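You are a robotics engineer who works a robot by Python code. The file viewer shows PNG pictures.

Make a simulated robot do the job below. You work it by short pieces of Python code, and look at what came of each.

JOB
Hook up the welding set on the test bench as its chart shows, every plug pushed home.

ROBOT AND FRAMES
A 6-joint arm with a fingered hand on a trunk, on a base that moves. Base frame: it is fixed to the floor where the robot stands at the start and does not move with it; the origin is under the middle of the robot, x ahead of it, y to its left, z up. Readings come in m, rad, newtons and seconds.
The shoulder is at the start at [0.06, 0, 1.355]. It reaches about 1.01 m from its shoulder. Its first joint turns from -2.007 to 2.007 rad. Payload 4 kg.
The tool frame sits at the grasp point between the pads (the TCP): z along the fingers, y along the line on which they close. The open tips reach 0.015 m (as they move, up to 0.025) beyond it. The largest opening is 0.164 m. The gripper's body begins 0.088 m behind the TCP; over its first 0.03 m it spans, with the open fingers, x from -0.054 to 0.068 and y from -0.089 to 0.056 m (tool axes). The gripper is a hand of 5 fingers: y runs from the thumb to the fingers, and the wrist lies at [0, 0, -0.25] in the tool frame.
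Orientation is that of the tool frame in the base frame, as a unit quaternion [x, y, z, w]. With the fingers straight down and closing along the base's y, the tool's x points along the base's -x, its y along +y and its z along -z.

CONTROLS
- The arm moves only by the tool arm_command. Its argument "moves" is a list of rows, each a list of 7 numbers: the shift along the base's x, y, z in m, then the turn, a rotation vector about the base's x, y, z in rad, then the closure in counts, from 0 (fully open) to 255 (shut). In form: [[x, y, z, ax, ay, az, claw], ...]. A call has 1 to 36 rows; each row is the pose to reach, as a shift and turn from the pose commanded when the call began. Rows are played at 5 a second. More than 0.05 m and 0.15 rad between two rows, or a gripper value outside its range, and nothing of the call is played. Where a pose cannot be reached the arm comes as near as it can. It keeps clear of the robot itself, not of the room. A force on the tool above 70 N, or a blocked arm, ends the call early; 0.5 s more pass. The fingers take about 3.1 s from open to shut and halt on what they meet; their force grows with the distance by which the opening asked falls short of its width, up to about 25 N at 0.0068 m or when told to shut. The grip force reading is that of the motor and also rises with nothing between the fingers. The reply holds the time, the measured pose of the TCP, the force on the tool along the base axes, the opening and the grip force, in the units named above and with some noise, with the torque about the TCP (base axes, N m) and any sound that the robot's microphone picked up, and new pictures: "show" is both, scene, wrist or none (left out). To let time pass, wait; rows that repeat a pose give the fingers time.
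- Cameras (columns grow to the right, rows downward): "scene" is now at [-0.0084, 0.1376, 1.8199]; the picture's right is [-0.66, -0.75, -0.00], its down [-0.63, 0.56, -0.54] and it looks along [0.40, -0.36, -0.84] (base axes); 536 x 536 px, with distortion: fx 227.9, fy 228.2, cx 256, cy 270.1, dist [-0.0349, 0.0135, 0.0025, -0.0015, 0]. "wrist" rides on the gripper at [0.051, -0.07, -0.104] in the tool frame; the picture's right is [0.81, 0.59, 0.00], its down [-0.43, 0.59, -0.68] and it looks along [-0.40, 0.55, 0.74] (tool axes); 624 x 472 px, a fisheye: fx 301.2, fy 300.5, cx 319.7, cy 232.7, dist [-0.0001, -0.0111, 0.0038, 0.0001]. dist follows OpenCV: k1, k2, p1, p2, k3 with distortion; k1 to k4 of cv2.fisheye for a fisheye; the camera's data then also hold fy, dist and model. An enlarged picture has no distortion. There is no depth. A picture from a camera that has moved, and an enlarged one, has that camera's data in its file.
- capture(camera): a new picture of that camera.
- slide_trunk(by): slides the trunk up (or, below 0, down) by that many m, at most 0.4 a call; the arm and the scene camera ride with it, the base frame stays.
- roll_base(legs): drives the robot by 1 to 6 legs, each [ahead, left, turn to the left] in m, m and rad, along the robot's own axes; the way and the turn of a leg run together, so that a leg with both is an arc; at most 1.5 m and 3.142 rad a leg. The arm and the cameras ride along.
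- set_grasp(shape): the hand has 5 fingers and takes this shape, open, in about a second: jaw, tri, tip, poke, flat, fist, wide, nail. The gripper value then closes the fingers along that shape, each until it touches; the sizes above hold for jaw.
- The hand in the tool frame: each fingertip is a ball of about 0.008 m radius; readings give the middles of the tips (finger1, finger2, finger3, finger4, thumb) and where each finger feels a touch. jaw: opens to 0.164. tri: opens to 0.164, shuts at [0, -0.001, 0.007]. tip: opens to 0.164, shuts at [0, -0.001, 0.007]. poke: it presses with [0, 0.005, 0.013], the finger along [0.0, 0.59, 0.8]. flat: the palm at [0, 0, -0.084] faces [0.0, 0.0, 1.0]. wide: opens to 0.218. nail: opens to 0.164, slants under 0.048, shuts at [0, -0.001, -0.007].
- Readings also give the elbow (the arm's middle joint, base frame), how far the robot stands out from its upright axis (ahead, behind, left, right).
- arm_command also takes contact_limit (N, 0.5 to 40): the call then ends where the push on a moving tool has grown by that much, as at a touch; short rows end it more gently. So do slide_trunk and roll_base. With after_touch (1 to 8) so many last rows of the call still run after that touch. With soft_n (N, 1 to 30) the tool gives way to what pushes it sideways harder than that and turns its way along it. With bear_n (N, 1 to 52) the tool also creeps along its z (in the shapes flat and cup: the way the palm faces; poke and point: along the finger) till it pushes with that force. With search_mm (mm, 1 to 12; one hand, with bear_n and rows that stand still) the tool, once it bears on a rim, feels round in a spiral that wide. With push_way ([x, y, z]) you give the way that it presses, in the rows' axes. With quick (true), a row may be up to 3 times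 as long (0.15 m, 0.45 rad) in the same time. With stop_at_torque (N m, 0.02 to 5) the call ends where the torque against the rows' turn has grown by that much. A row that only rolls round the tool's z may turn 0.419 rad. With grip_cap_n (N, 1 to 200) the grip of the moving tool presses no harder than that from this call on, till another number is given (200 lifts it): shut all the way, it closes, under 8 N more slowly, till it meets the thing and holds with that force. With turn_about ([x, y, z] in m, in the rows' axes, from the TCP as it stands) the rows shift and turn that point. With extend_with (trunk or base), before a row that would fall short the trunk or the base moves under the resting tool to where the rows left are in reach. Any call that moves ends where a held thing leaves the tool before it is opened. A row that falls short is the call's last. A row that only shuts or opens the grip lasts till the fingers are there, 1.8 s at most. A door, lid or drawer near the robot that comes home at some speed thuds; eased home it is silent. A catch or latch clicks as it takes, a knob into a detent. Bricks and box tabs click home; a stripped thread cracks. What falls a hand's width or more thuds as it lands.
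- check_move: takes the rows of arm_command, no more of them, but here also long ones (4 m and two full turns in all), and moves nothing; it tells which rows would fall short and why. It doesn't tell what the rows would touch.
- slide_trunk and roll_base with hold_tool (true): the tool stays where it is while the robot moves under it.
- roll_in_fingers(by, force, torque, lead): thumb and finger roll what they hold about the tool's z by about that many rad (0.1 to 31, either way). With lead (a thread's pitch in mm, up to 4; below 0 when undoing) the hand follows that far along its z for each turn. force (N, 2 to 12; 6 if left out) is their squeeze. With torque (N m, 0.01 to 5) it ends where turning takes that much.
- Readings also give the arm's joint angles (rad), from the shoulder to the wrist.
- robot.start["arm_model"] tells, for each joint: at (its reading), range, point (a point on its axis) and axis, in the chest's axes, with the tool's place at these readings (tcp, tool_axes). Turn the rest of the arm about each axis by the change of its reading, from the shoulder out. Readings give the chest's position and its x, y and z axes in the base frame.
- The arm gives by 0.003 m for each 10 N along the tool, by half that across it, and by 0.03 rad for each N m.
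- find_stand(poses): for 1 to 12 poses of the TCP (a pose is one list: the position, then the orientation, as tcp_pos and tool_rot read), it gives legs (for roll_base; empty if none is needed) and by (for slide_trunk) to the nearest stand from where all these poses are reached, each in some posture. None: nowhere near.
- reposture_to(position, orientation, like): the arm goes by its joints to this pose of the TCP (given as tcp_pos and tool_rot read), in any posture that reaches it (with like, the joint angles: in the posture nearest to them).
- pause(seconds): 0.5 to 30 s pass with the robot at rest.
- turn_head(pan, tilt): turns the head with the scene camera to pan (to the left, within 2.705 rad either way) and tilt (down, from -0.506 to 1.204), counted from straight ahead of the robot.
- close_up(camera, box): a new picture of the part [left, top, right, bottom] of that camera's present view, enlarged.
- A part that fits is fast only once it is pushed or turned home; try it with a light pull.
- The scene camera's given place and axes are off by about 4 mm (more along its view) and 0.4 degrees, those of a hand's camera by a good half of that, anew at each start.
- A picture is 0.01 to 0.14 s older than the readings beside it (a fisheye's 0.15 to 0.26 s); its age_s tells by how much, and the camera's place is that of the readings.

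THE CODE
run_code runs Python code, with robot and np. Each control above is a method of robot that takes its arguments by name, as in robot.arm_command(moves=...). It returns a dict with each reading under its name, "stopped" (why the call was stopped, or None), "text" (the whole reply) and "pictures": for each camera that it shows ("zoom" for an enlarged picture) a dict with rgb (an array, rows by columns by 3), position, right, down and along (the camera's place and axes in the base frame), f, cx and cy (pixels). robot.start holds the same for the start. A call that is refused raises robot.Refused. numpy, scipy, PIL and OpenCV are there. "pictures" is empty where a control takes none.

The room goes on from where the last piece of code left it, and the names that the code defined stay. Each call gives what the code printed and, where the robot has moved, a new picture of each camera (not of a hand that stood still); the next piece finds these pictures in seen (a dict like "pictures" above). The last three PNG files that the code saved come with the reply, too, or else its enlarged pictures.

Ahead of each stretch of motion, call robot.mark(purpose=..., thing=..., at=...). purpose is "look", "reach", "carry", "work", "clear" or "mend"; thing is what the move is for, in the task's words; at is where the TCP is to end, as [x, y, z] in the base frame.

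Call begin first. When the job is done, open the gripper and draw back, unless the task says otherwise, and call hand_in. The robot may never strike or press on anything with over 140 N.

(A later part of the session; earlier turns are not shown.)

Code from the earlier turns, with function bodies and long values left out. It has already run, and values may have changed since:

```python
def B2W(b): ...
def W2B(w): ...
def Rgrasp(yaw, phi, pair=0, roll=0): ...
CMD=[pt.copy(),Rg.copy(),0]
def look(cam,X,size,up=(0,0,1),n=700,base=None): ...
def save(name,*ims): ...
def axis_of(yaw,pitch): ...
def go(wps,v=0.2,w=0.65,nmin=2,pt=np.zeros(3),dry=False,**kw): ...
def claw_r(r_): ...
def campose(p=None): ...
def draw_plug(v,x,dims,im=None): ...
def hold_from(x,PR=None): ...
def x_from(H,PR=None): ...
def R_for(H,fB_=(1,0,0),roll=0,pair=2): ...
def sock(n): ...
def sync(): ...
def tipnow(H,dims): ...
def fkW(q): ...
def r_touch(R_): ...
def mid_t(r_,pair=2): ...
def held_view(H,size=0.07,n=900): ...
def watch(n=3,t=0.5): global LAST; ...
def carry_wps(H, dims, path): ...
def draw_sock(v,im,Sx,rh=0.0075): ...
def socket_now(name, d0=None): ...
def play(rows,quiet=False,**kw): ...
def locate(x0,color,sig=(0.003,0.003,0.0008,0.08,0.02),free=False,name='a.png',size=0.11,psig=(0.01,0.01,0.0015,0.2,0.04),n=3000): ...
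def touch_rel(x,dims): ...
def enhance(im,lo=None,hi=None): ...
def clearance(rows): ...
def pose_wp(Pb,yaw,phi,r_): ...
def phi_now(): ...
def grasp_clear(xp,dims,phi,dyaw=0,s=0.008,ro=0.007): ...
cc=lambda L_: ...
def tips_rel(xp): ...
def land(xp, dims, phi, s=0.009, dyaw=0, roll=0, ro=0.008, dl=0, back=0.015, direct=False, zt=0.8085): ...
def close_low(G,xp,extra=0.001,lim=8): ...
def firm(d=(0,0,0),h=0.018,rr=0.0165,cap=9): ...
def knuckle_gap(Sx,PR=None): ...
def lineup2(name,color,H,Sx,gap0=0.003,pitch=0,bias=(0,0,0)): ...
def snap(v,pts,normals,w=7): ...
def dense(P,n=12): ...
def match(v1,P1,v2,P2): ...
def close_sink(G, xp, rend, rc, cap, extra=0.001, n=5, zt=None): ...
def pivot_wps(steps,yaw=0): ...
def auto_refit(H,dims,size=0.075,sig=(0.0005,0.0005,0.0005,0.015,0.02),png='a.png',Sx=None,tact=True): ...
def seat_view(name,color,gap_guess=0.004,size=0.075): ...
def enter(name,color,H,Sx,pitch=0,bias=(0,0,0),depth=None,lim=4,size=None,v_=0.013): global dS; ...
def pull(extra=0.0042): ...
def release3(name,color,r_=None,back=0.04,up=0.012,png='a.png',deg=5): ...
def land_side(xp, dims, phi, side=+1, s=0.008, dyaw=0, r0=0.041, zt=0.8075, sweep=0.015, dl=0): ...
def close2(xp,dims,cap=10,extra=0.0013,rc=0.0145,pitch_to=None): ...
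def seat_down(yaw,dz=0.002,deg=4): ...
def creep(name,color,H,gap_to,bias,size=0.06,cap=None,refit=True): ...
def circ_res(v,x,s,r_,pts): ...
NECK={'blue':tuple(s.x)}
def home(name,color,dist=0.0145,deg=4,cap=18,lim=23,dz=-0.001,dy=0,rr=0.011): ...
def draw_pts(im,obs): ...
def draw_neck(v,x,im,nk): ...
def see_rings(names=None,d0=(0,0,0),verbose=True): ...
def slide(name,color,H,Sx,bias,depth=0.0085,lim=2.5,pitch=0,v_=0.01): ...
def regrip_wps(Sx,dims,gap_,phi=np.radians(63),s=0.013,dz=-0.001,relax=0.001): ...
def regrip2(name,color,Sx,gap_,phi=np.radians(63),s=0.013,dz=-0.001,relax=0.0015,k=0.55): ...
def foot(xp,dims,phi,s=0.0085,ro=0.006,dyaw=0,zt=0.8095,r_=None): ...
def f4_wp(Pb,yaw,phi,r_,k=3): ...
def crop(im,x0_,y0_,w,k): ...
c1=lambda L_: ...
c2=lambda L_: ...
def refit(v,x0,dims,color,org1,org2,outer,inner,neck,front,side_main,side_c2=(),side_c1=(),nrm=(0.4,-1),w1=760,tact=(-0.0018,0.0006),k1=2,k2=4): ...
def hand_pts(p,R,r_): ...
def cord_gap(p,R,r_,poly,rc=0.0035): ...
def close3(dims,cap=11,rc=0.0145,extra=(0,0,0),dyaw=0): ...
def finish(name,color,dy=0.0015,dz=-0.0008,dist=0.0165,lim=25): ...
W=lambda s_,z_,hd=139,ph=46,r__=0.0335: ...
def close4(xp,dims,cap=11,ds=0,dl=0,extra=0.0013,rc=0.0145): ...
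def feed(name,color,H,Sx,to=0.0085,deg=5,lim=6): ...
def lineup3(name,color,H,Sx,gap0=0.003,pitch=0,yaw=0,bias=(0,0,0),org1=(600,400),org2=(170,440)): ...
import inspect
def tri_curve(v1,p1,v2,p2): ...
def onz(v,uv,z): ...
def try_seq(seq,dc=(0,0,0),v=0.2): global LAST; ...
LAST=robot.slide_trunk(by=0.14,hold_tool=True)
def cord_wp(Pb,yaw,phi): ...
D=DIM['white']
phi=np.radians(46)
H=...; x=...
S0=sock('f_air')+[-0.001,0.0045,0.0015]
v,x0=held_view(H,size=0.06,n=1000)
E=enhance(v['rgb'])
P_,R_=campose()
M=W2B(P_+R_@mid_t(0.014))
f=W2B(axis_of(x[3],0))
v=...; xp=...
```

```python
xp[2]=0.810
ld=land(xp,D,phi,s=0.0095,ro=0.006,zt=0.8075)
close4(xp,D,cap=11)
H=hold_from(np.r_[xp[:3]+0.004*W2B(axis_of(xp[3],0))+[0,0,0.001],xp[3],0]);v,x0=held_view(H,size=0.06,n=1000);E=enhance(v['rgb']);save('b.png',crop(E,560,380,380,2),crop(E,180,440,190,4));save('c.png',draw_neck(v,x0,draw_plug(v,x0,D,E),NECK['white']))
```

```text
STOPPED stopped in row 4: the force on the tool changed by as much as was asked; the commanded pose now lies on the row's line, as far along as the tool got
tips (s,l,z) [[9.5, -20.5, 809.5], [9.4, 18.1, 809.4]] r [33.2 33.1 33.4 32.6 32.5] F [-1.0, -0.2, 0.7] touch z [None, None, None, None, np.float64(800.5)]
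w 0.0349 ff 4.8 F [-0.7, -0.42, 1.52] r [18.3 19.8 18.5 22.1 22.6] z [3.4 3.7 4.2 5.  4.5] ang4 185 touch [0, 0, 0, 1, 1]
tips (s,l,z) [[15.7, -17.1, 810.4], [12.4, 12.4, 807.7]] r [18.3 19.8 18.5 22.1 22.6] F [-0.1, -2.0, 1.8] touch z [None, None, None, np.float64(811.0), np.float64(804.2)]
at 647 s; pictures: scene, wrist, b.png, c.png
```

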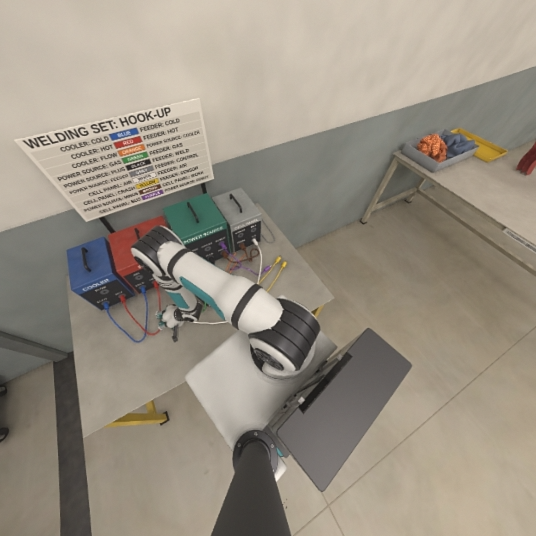

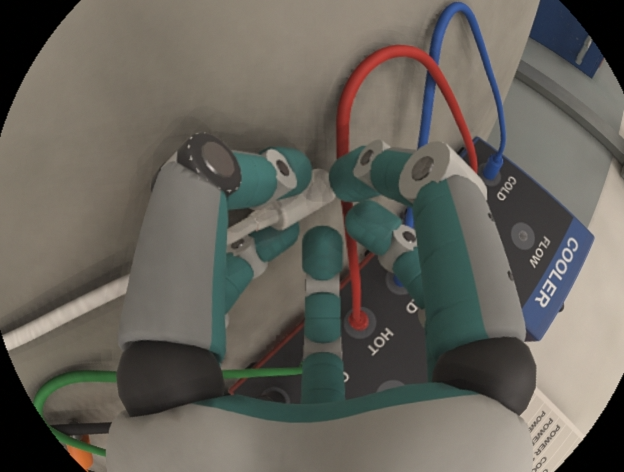

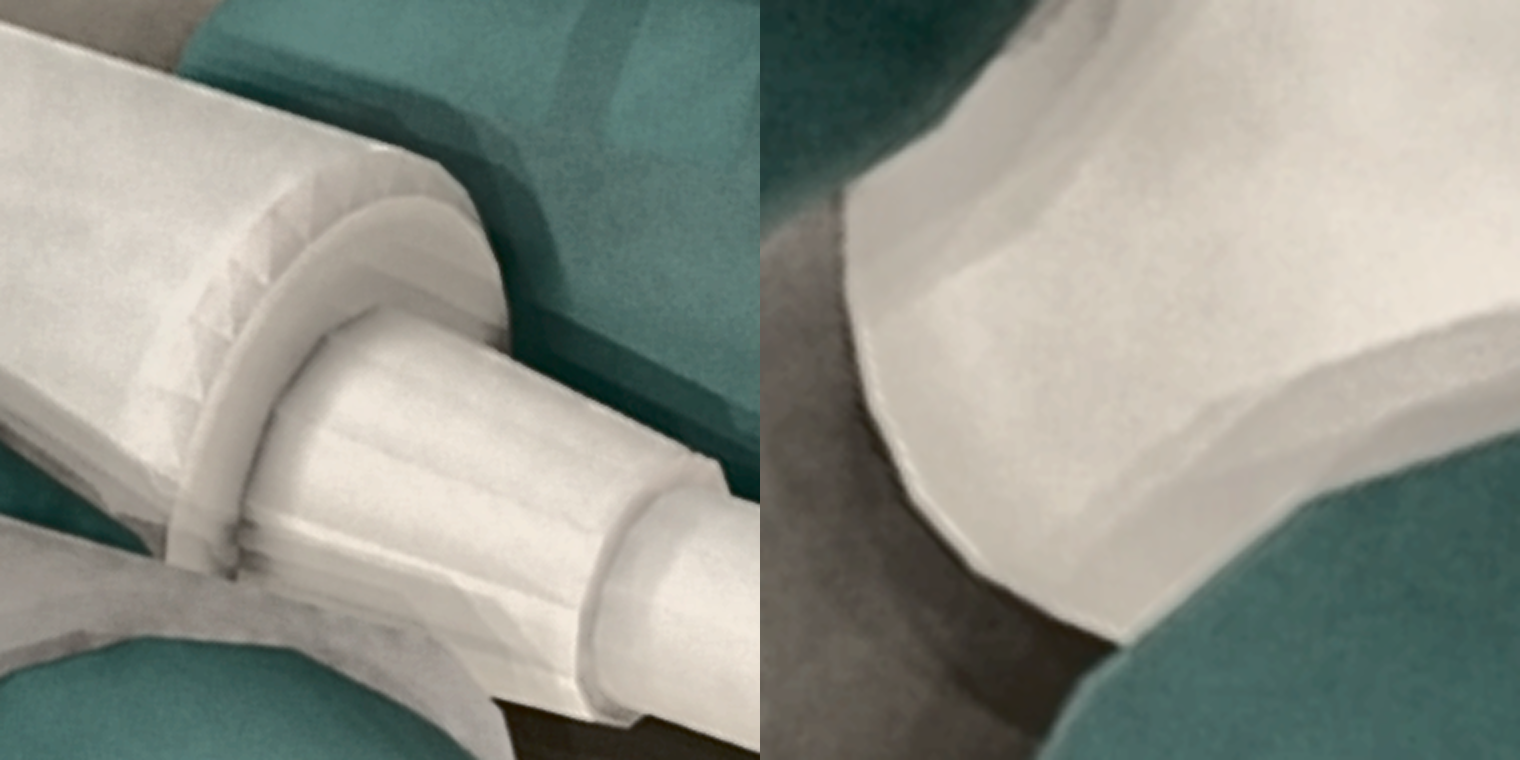

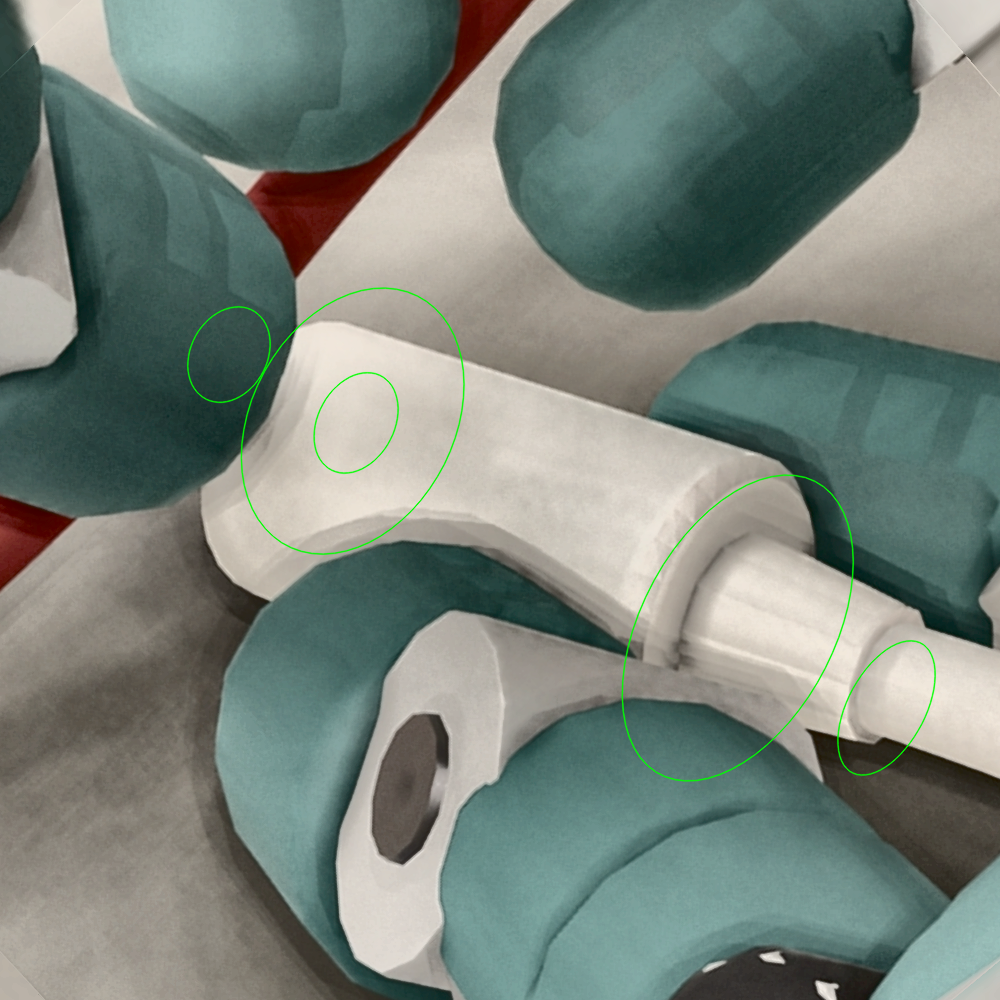

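```python
print(CMD[2],claw_r(0.0145));watch(1)
x,H=refit(v,x0,D,'white',(560,380),(180,440),outer=[(150,400),(185,310),(230,240),(290,185),(350,155)],inner=[(172,520),(192,440),(228,350),(275,285),(330,230),(390,198),(440,198),(475,222)],neck=[(578,690),(578,620),(592,555),(620,500),(665,468),(705,457)],front=[(846,200),(846,290),(866,400),(910,495),(975,570),(1060,615)],side_main=[(400,343),(470,363),(540,385),(620,408),(700,433)],tact=(-0.0018,0.001))
```

```text
235.0 235
w 0.0349 ff 4.9 F [0.09, -0.7, 1.66] r [18.3 19.8 18.5 22.1 22.6] z [3.4 3.7 4.2 5.  4.5] ang4 185 touch [0, 0, 0, 1, 1]
rms 0.82 sd [0.0008 0.0001 0.0004 0.0092 0.006 ]
plug [0.5088 0.0775 0.8106] [59.6834 -1.8943] tips s [24.5 31.6 19.9  7.2  8.5] radial [21.6 26.5 25.4 17.3 12.6] phi_eff 47
tips (s,l,u) [[24.5, 14.5, 16.0], [31.6, -3.9, 26.2], [19.9, -20.2, 15.4], [7.2, -17.3, -0.0], [8.5, 12.3, -2.7]]
touch (s,l,u) [None, None, None, [7.5, -10.5, -0.5], [9.9, 6.3, -6.1]]
tip-S [-0.183  -0.0001 -0.1275]
at 648 s; pictures: scene, wrist, a.png
```

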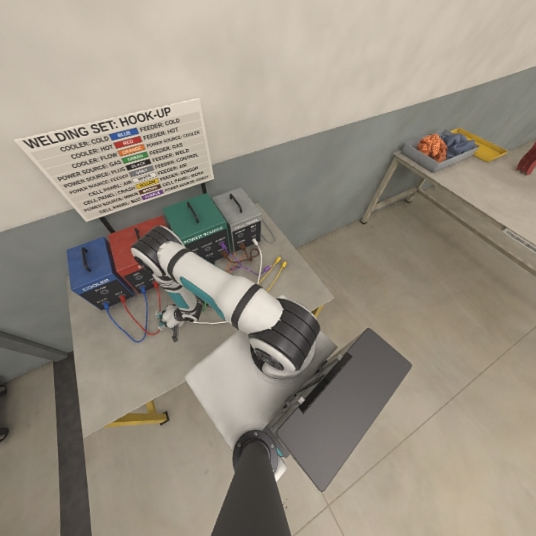

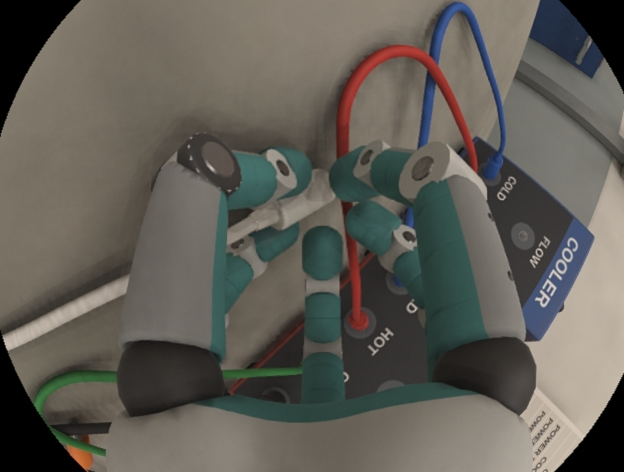

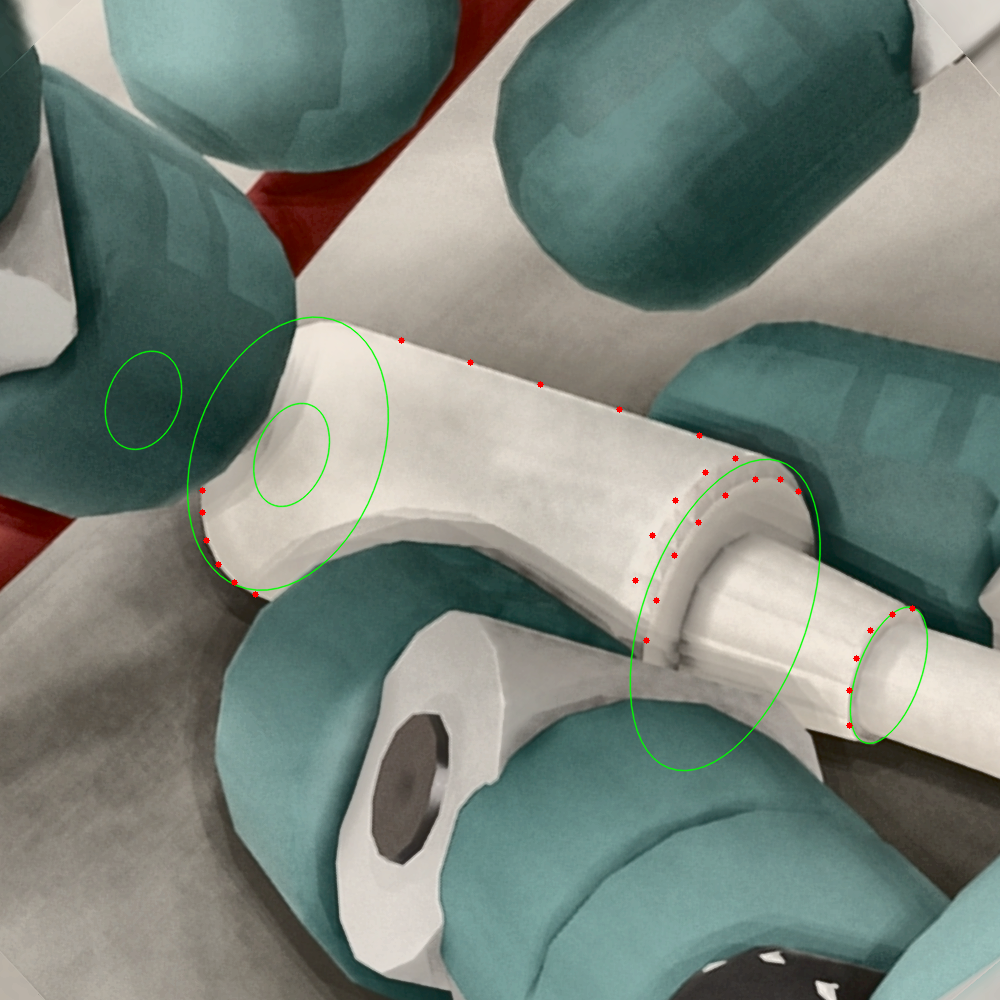

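```python
robot.mark(purpose='carry',thing='white plug to FEEDER AIR',at=[float(t) for t in B2W(S0+[-0.05,0,0])])
sync();f=W2B(axis_of(x[3],0))
r=go([(CMD[0]+B2W(-0.006*f+[0,0,0.003]),CMD[1],236),(CMD[0]+B2W(-0.02*f+[0,0,0.007]),CMD[1],236)],v=0.04,quiet=True,grip_cap_n=10);watch(2)
v,x0=held_view(H,size=0.06,n=1000);E=enhance(v['rgb']);save('c.png',draw_neck(v,x0,draw_plug(v,x0,D,E),NECK['white']));touch_rel(x0,D)
```

```text
w 0.0349 ff 4.3 F [0.06, -0.01, 0.18] r [18.3 19.8 18.5 22.4 22.8] z [3.4 3.7 4.2 5.  4.6] ang4 188 touch [0, 0, 0, 1, 1]
w 0.0349 ff 4.2 F [0.34, 0.16, 0.0] r [18.3 19.8 18.5 22.4 22.8] z [3.4 3.7 4.2 5.  4.6] ang4 188 touch [0, 0, 0, 1, 1]
tips (s,l,u) [[24.5, 14.5, 16.0], [31.6, -3.9, 26.2], [19.9, -20.2, 15.4], [6.5, -16.6, -0.9], [8.8, 13.0, -2.6]]
touch (s,l,u) [None, None, None, [7.3, -9.9, 0.3], [8.8, 7.2, -2.8]]
at 650 s; pictures: scene, wrist, c.png
```

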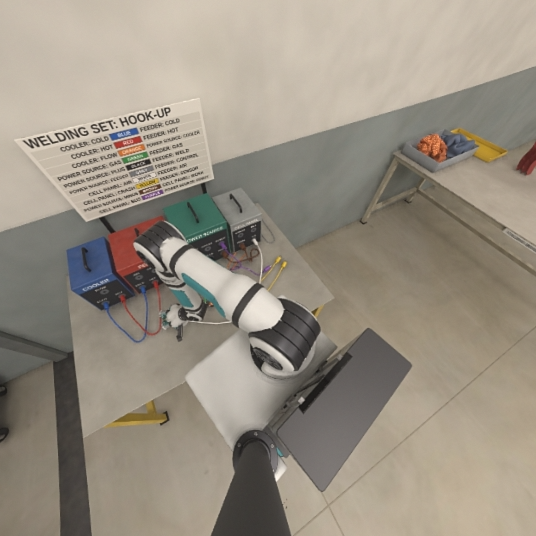

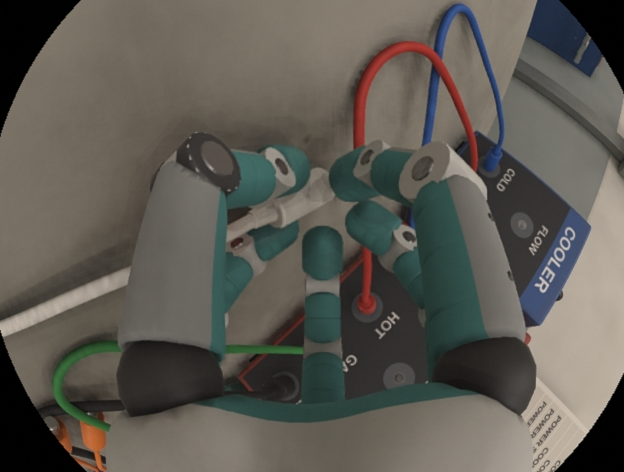

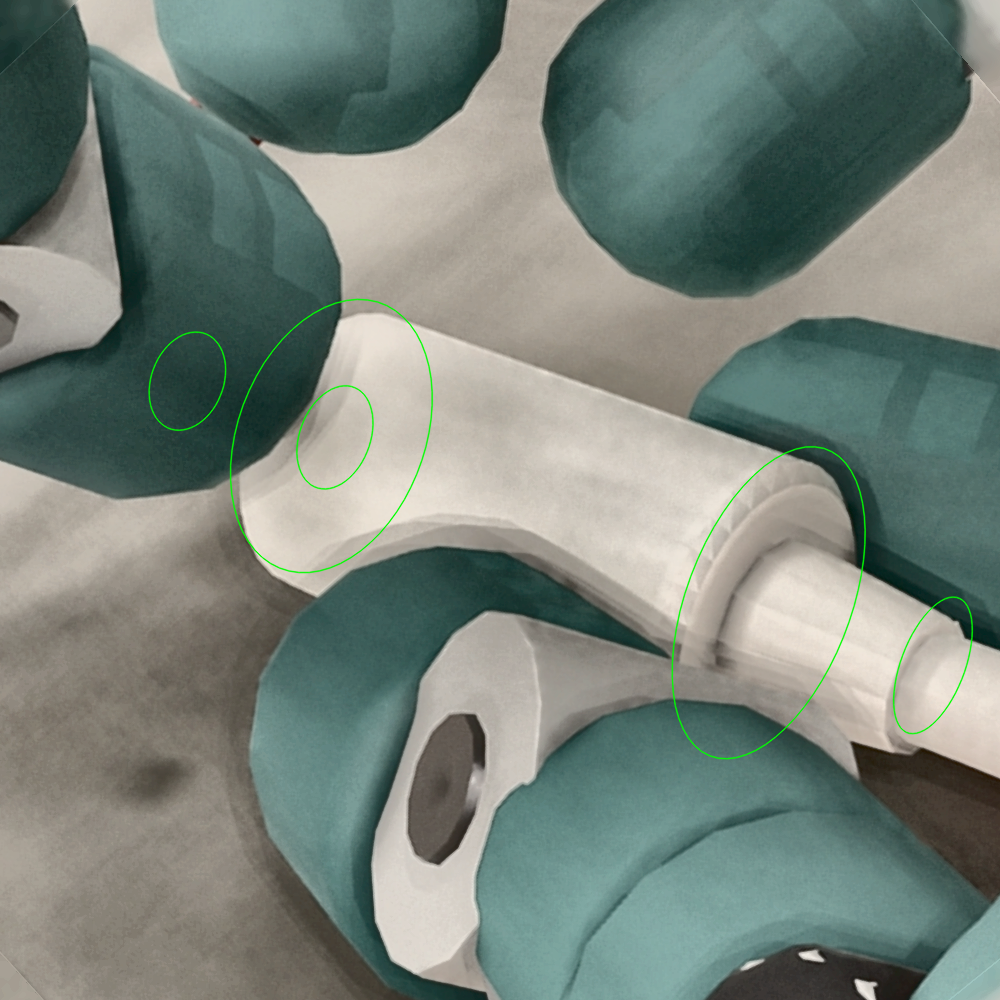

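```python
r=play([[0,0,0.002,0,0,0,245],[0,0,0.003,0,0,0,250],[0,0,0.003,0,0,0,250]],grip_cap_n=10,quiet=True);print(r['text'][:200]);watch(1)
v,x0=held_view(H,size=0.06,n=1000);E=enhance(v['rgb']);save('c.png',draw_neck(v,x0,draw_plug(v,x0,D,E),NECK['white']));touch_rel(x0,D)
```

```text
time: 650.7
tcp_pos: [0.5125, -0.037, 0.8343]
tool_rot: [0.636, 0.666, 0.387, 0.051]
wrist_force: [-0.9, -0.1, 0.1]
wrist_torque: [-0.01, -0.01, -0.04]
width: 0.0349
finger_force: 4.8
shape: jaw
finge
w 0.0349 ff 4.4 F [0.29, -0.03, -0.12] r [18.3 19.8 18.5 22.4 22.8] z [3.4 3.7 4.2 5.  4.6] ang4 188 touch [0, 0, 0, 1, 1]
tips (s,l,u) [[24.5, 14.5, 16.0], [31.6, -3.9, 26.2], [19.9, -20.2, 15.4], [6.5, -16.6, -0.9], [8.8, 13.0, -2.6]]
touch (s,l,u) [None, None, None, [7.2, -11.1, -0.6], [10.0, 7.7, -3.5]]
at 651 s; pictures: scene, wrist, c.png
```

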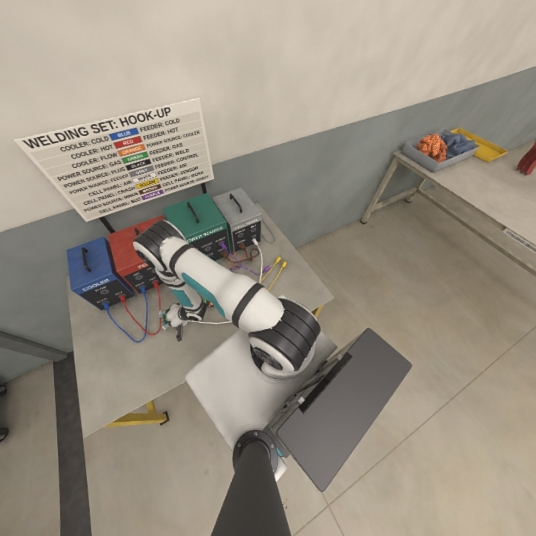

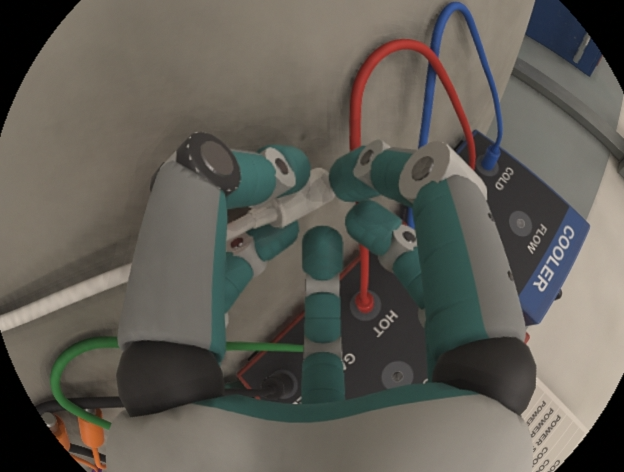

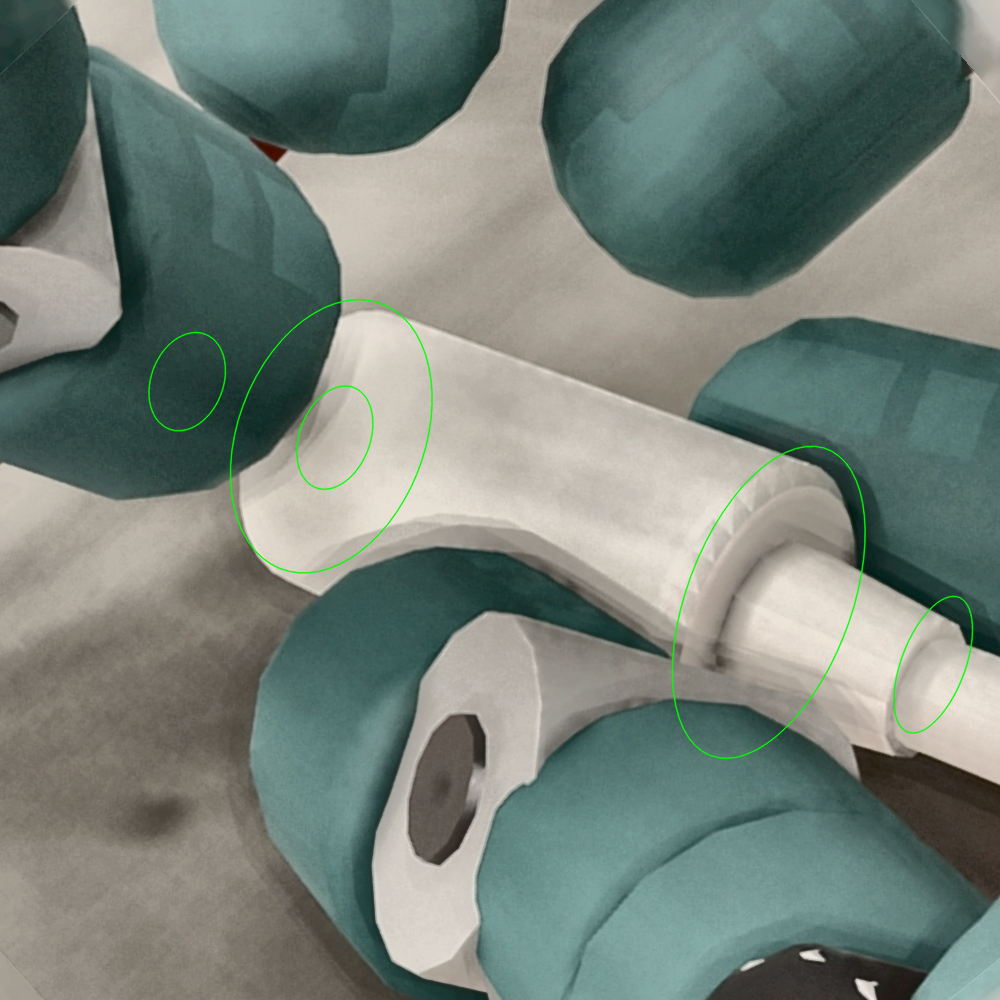

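```python
sync();xn=x_from(H);print(xn)
wps=carry_wps(H,D,[(xn[:3]+[0.0,0.0,0.035],55,0),([0.55,0.095,0.905],30,0),([0.615,0.116,0.934],5,0),(S0+[-0.048-0.014,0,0],0,0)])
rows=go(wps,v=0.1,w=0.45,pt=H[0],dry=True);print(clearance(rows).min(0))
r=go(wps,v=0.1,w=0.45,pt=H[0],quiet=True);watch(1)
Sx=socket_now('f_air',np.array([-0.001,0.0045,0.0015]));print(Sx-sock('f_air'))
v,x0=held_view(H,size=0.06,n=1000);E=enhance(v['rgb']);save('b.png',crop(E,600,400,380,2),crop(E,180,440,190,4));save('c.png',draw_sock(v,draw_neck(v,x0,draw_plug(v,x0,D,E),NECK['white']),Sx,D[2]+0.0008))
```

```text
[ 0.4988  0.0594  0.8216  1.0425 -0.0327]
rows 15 maxerr 9.731102158357574e-06 margins [1.4217 1.3541 0.5774 1.5237 0.479  2.3871] min|q6| 0.6288313584712085 end [-0.5068  1.222   1.4721  1.3386 -0.6288  0.0134]
[0.0152 0.0147]
w 0.0331 ff 4.8 F [0.24, 0.28, 0.11] r [17.8 17.7 18.5 20.5 22.5] z [4.2 4.  4.2 5.  5.6] ang4 189 touch [1, 0, 0, 1, 1]
rings shift [-0.0011  0.0031  0.0009] {'f_cold': (58, 0.05), 'f_air': (22, 0.14), 'f_control': (14, 0.22)}
own ring [-0.0012  0.0029  0.0008] [(21, 0.03)]
[-0.0012  0.0029  0.0008]
at 656 s; pictures: scene, wrist, b.png, c.png
```

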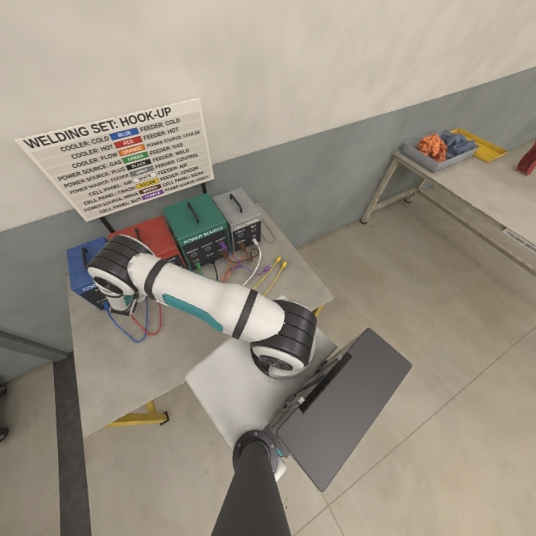

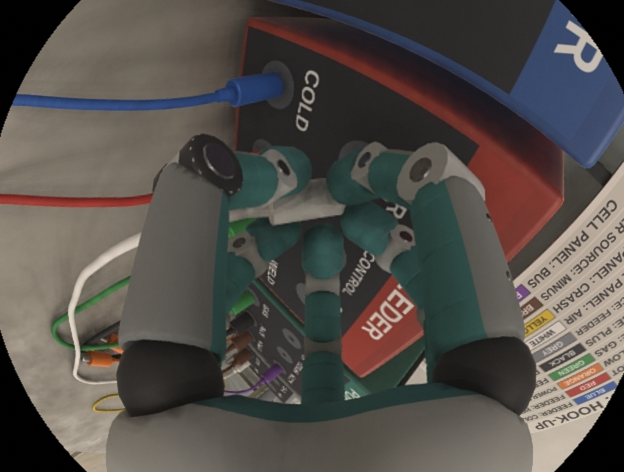

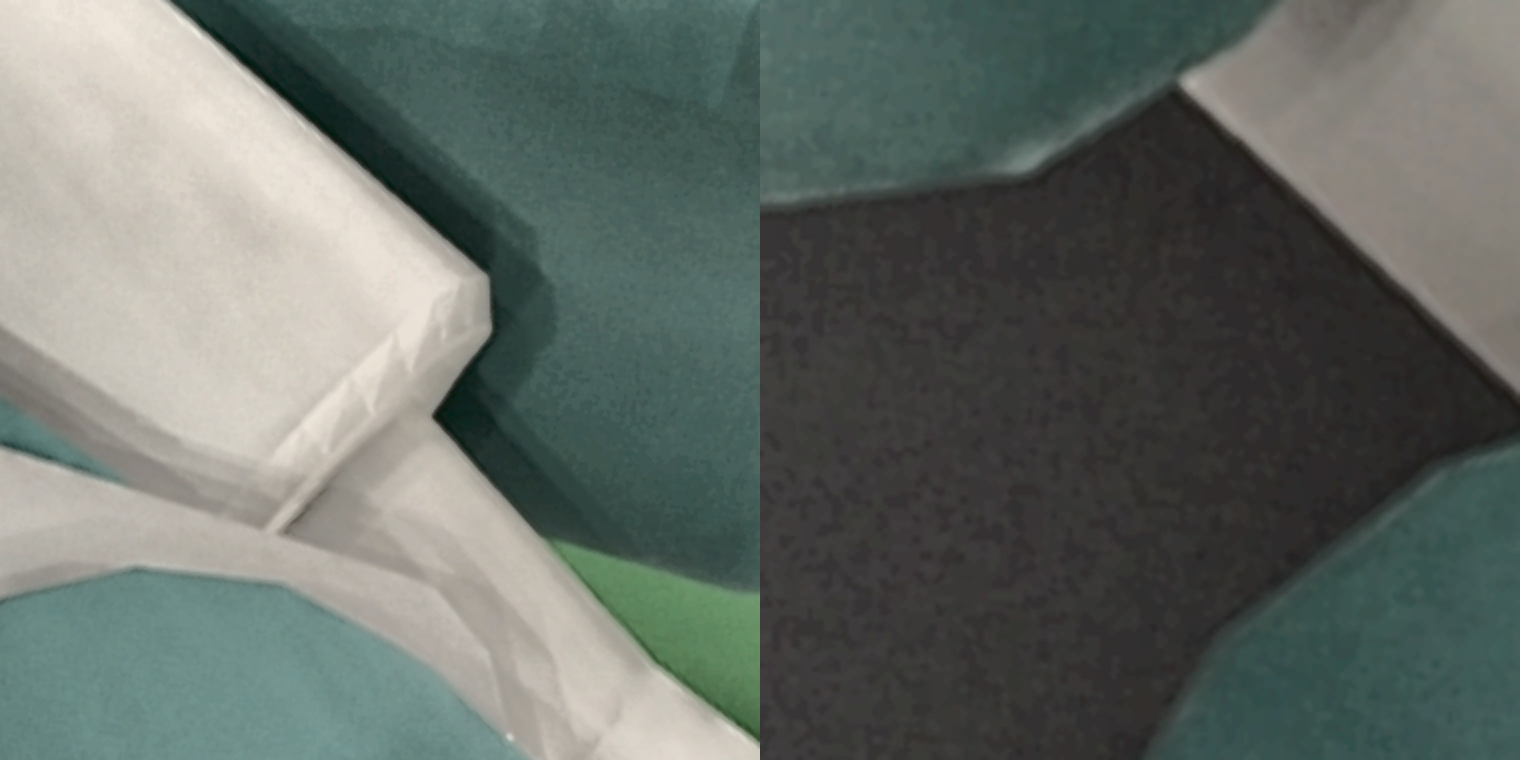

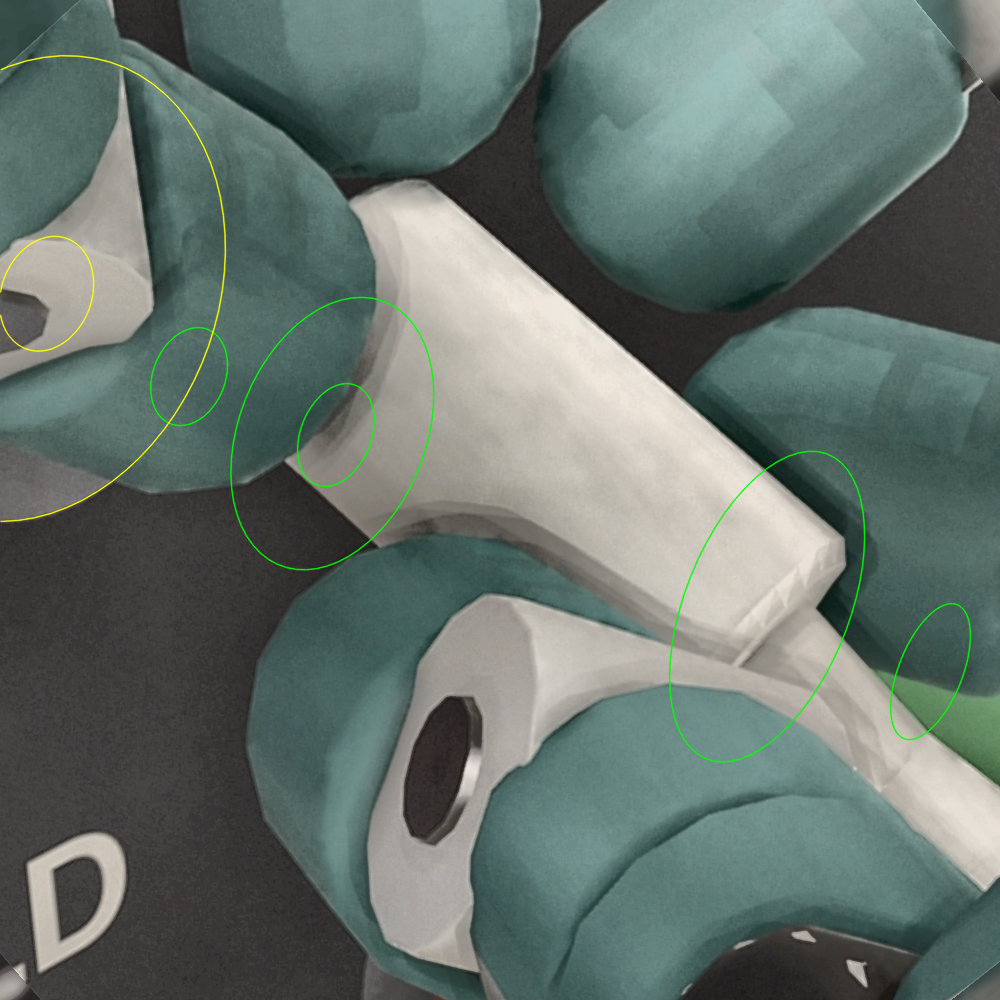

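```python
dS=Sx-sock('f_air')
c2=lambda X,Y:(760+(X-180)*4,(Y-440)*4)
x00=x0+np.array([0,0,-0.003,0,np.radians(25)])
x,H=refit(v,x00,D,'white',(600,400),(180,440),outer=[(272,458),(330,395),(390,335),(445,288)],inner=[(272,526),(330,465),(400,402),(490,335)],neck=[(585,758),(620,715),(648,668)],front=[c2(428,183)],side_main=[(470,222),(540,285),(620,355),(700,424),(780,490)],side_c2=[(1220,125),(1300,200),(1400,293),(1490,378)],tact=(-0.0018,0.001))
print(phi_now(),knuckle_gap(Sx));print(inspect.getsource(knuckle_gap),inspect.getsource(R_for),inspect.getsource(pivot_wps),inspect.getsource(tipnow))
```

```text
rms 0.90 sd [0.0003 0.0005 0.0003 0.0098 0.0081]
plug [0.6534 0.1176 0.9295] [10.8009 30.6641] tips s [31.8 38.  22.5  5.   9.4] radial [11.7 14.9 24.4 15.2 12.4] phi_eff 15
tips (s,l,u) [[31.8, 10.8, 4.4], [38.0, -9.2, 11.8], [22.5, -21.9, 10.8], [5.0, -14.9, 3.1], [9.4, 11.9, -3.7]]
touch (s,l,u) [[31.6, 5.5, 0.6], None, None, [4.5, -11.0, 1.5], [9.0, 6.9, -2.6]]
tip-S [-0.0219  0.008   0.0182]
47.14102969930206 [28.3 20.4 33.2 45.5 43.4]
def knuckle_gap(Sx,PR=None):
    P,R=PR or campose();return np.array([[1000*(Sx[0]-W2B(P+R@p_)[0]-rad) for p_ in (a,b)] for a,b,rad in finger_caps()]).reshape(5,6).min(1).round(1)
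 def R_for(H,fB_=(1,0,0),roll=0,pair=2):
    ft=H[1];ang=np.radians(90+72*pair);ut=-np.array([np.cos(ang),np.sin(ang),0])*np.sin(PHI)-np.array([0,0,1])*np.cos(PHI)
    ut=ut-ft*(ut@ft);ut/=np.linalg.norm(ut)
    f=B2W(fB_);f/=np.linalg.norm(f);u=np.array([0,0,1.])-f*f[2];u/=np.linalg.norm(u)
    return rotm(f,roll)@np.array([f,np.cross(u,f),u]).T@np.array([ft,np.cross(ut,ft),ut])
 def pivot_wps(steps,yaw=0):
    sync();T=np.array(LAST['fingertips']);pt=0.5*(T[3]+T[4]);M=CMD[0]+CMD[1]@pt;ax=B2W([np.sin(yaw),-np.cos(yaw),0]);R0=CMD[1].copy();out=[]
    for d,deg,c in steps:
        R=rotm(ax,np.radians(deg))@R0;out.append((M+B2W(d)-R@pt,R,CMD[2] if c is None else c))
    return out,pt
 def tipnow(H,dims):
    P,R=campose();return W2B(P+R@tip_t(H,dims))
at 656 s; pictures: a.png
```

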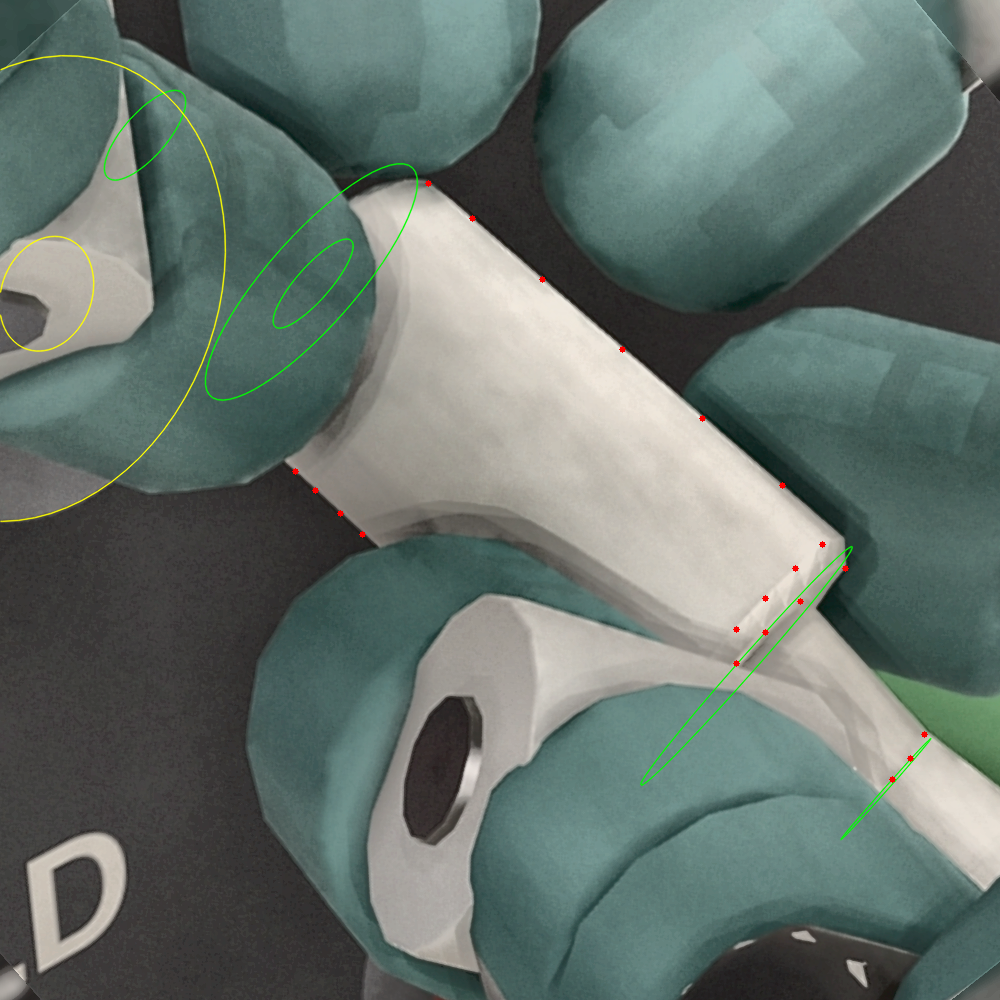

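```python
def hold_wp(Pb,yaw,phi):
    T=np.array(LAST['fingertips']);pt=0.5*(T[3]+T[4]);R=Rgrasp(np.radians(yaw),np.radians(phi),2);return (B2W(Pb)-R@pt,R,CMD[2])
sync()
wps=[hold_wp([0.60,0.095,0.905],5,46),hold_wp([0.535,0.055,0.85],25,46),hold_wp([0.522,0.044,0.818],32,46)]
robot.mark(purpose='mend',thing='white plug: level it on the bench and pinch it firmer',at=[float(t) for t in wps[-1][0]])
print(try_seq(wps))
r=go(wps,v=0.11,w=0.45,quiet=True)
r=go([hold_wp([0.522,0.044,0.8075],32,46)],v=0.02,contact_limit=3,quiet=True)
if r['stopped']:sync()
watch(1)
xq=np.r_[0.515,0.04,0.81,np.radians(42),0];tips_rel(xq)
v=look('wrist',B2W([0.53,0.052,0.81]),0.08,n=900);save('a.png',enhance(v['rgb']))
```

```text
(np.float64(1.6916851846874575e-06), array([1.44, 1.33, 0.66, 1.53, 0.5 , 2.36]), np.float64(0.62), array([-0.3 ,  1.37,  1.87, -0.04, -0.91,  0.62]))
STOPPED stopped in row 4: the force on the tool changed by as much as was asked; the commanded pose now lies on the row's line, as far along as the tool got
w 0.0293 ff 4.6 F [-0.46, -0.49, 1.01] r [16.9 16.8 16.3 20.6 20.6] z [3.7 2.6 3.5 5.4 5.6] ang4 183 touch [0, 0, 0, 1, 1]
tips (s,l,z) [[9.5, -18.7, 811.7], [12.1, 9.8, 809.1]] r [16.9 16.8 16.3 20.6 20.6] F [0.2, -0.1, 0.7] touch z [None, None, None, np.float64(811.8), np.float64(808.3)]
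at 662 s; pictures: scene, wrist, a.png
```

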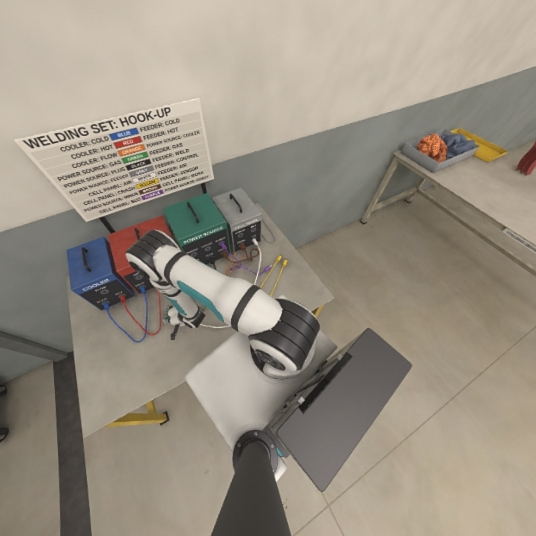

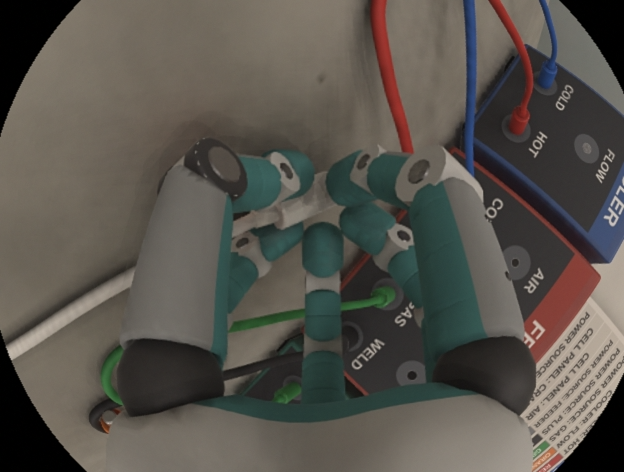

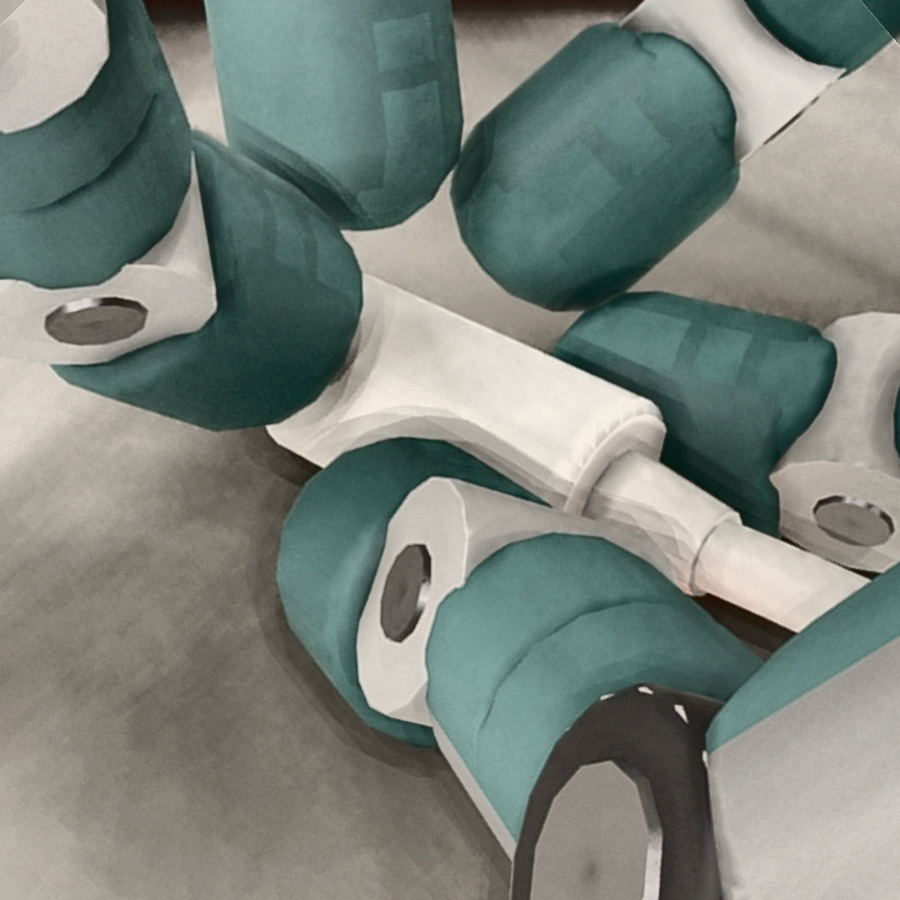

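```python
sync();P_,R_=campose();T=np.array(LAST['fingertips']);M=W2B(P_+R_@(0.5*(T[3]+T[4])));print(M)
fh=W2B(axis_of(np.radians(32),0))
r=go([pose_wp([*(M-0.002*fh)[:2],0.8115],32,46,0.023),pose_wp([*(M-0.005*fh)[:2],0.8125],34,46,0.032)],v=0.04,quiet=True,grip_cap_n=200);watch(1)
xp,v=locate(np.r_[M[:2]-0.008*fh[:2],0.8098,np.radians(43),0],'white',sig=(0.004,0.004,0.0008,0.12,0.03),psig=(0.02,0.02,0.0015,0.4,0.04),n=4000,size=0.09);tips_rel(xp)
```

```text
[0.526  0.0439 0.8104]
w 0.0485 ff 0.0 F [0.02, -0.24, 0.08] r [31.4 32.6 31.4 32.9 31.8] z [5.6 6.5 6.  6.3 5.8] ang4 196 touch []
n 52 med err mm 0.02
white [0.52   0.0411 0.8092] [43.5888 -0.0877] [0.009  0.034  0.0034 0.014 ]
tips (s,l,z) [[-2.6, -18.7, 812.1], [3.8, 19.4, 812.7]] r [31.4 32.6 31.4 32.9 31.8] F [-0.4, 1.1, -1.0] touch z []
at 664 s; pictures: scene, wrist, a.png
```

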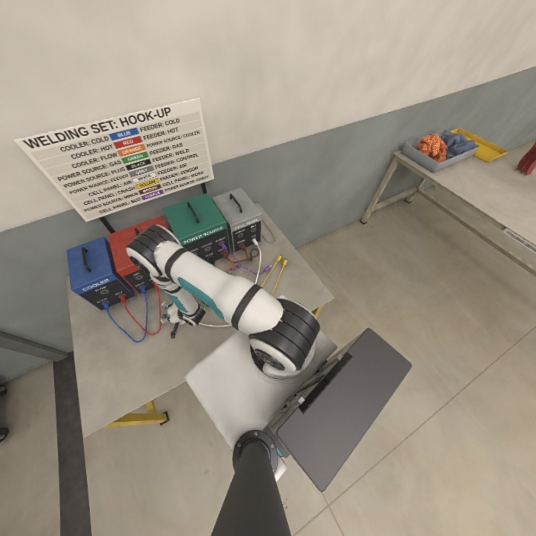

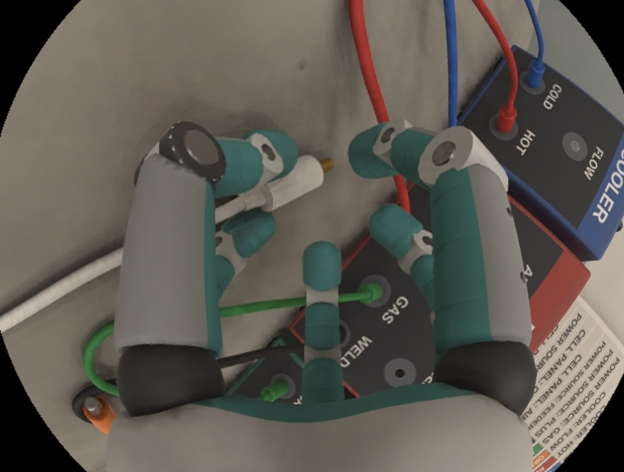

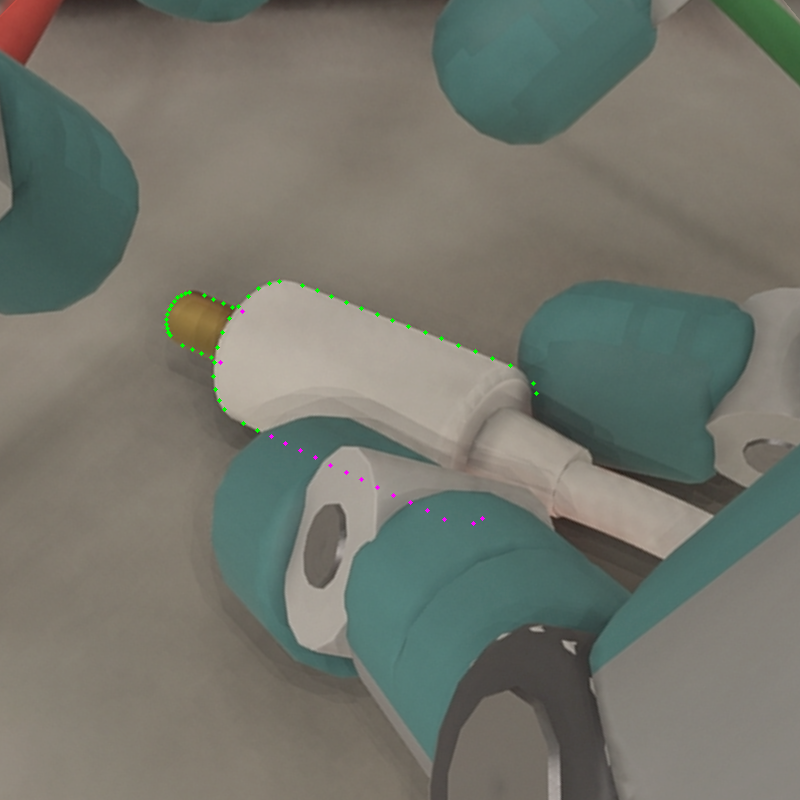

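```python
def land2(xp,dims,phi,s=0.0085,r0=0.032,dl=0,zs=0.8115,zt=0.806,dyaw=0):
    rt=r_touch(dims[0]);f=W2B(axis_of(xp[3],0));l=np.array([-f[1],f[0],0]);R=Rgrasp(xp[3]+dyaw,phi,2,0)
    M=xp[:3]+s*f+(dl-0.0015)*l-0.809*(r0-rt)*np.cos(phi)*f
    w=lambda z:(B2W([M[0],M[1],z])-R@mid_t(r0),R,claw_r(r0))
    sync();go([w(zs)],v=0.05,w=0.35,quiet=True)
    r=go([w(zt)],v=0.015,contact_limit=2.5,quiet=True)
    if r['stopped']:sync()
    tips_rel(xp)
land2(xp,D,phi,s=0.009)
close4(xp,D,cap=11,extra=0.001)
H=hold_from(np.r_[xp[:3]+0.0055*W2B(axis_of(xp[3],0))+[0,0,0.001],xp[3]+0.13,0]);v,x0=held_view(H,size=0.06,n=1000);E=enhance(v['rgb']);save('b.png',crop(E,600,400,380,2),crop(E,180,440,190,4));save('c.png',draw_neck(v,x0,draw_plug(v,x0,D,E),NECK['white']))
```

```text
STOPPED stopped in row 3: the force on the tool changed by as much as was asked; the commanded pose now lies on the row's line, as far along as the tool got
tips (s,l,z) [[6.0, -21.8, 809.4], [6.8, 14.8, 810.2]] r [31.4 32.6 32.5 32.  31.1] F [-0.3, 0.1, 0.5] touch z []
w 0.0273 ff 4.9 F [0.4, -0.01, 0.31] r [10.7 10.9 10.1 20.4 22.7] z [3.1 3.4 3.  4.2 4.9] ang4 184 touch [0, 0, 0, 1, 1]
tips (s,l,z) [[12.2, -18.2, 812.6], [9.0, 10.8, 808.3]] r [10.7 10.9 10.1 20.4 22.7] F [0.5, -0.2, 0.8] touch z [None, None, None, np.float64(810.5), np.float64(807.6)]
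at 669 s; pictures: scene, wrist, b.png, c.png
```

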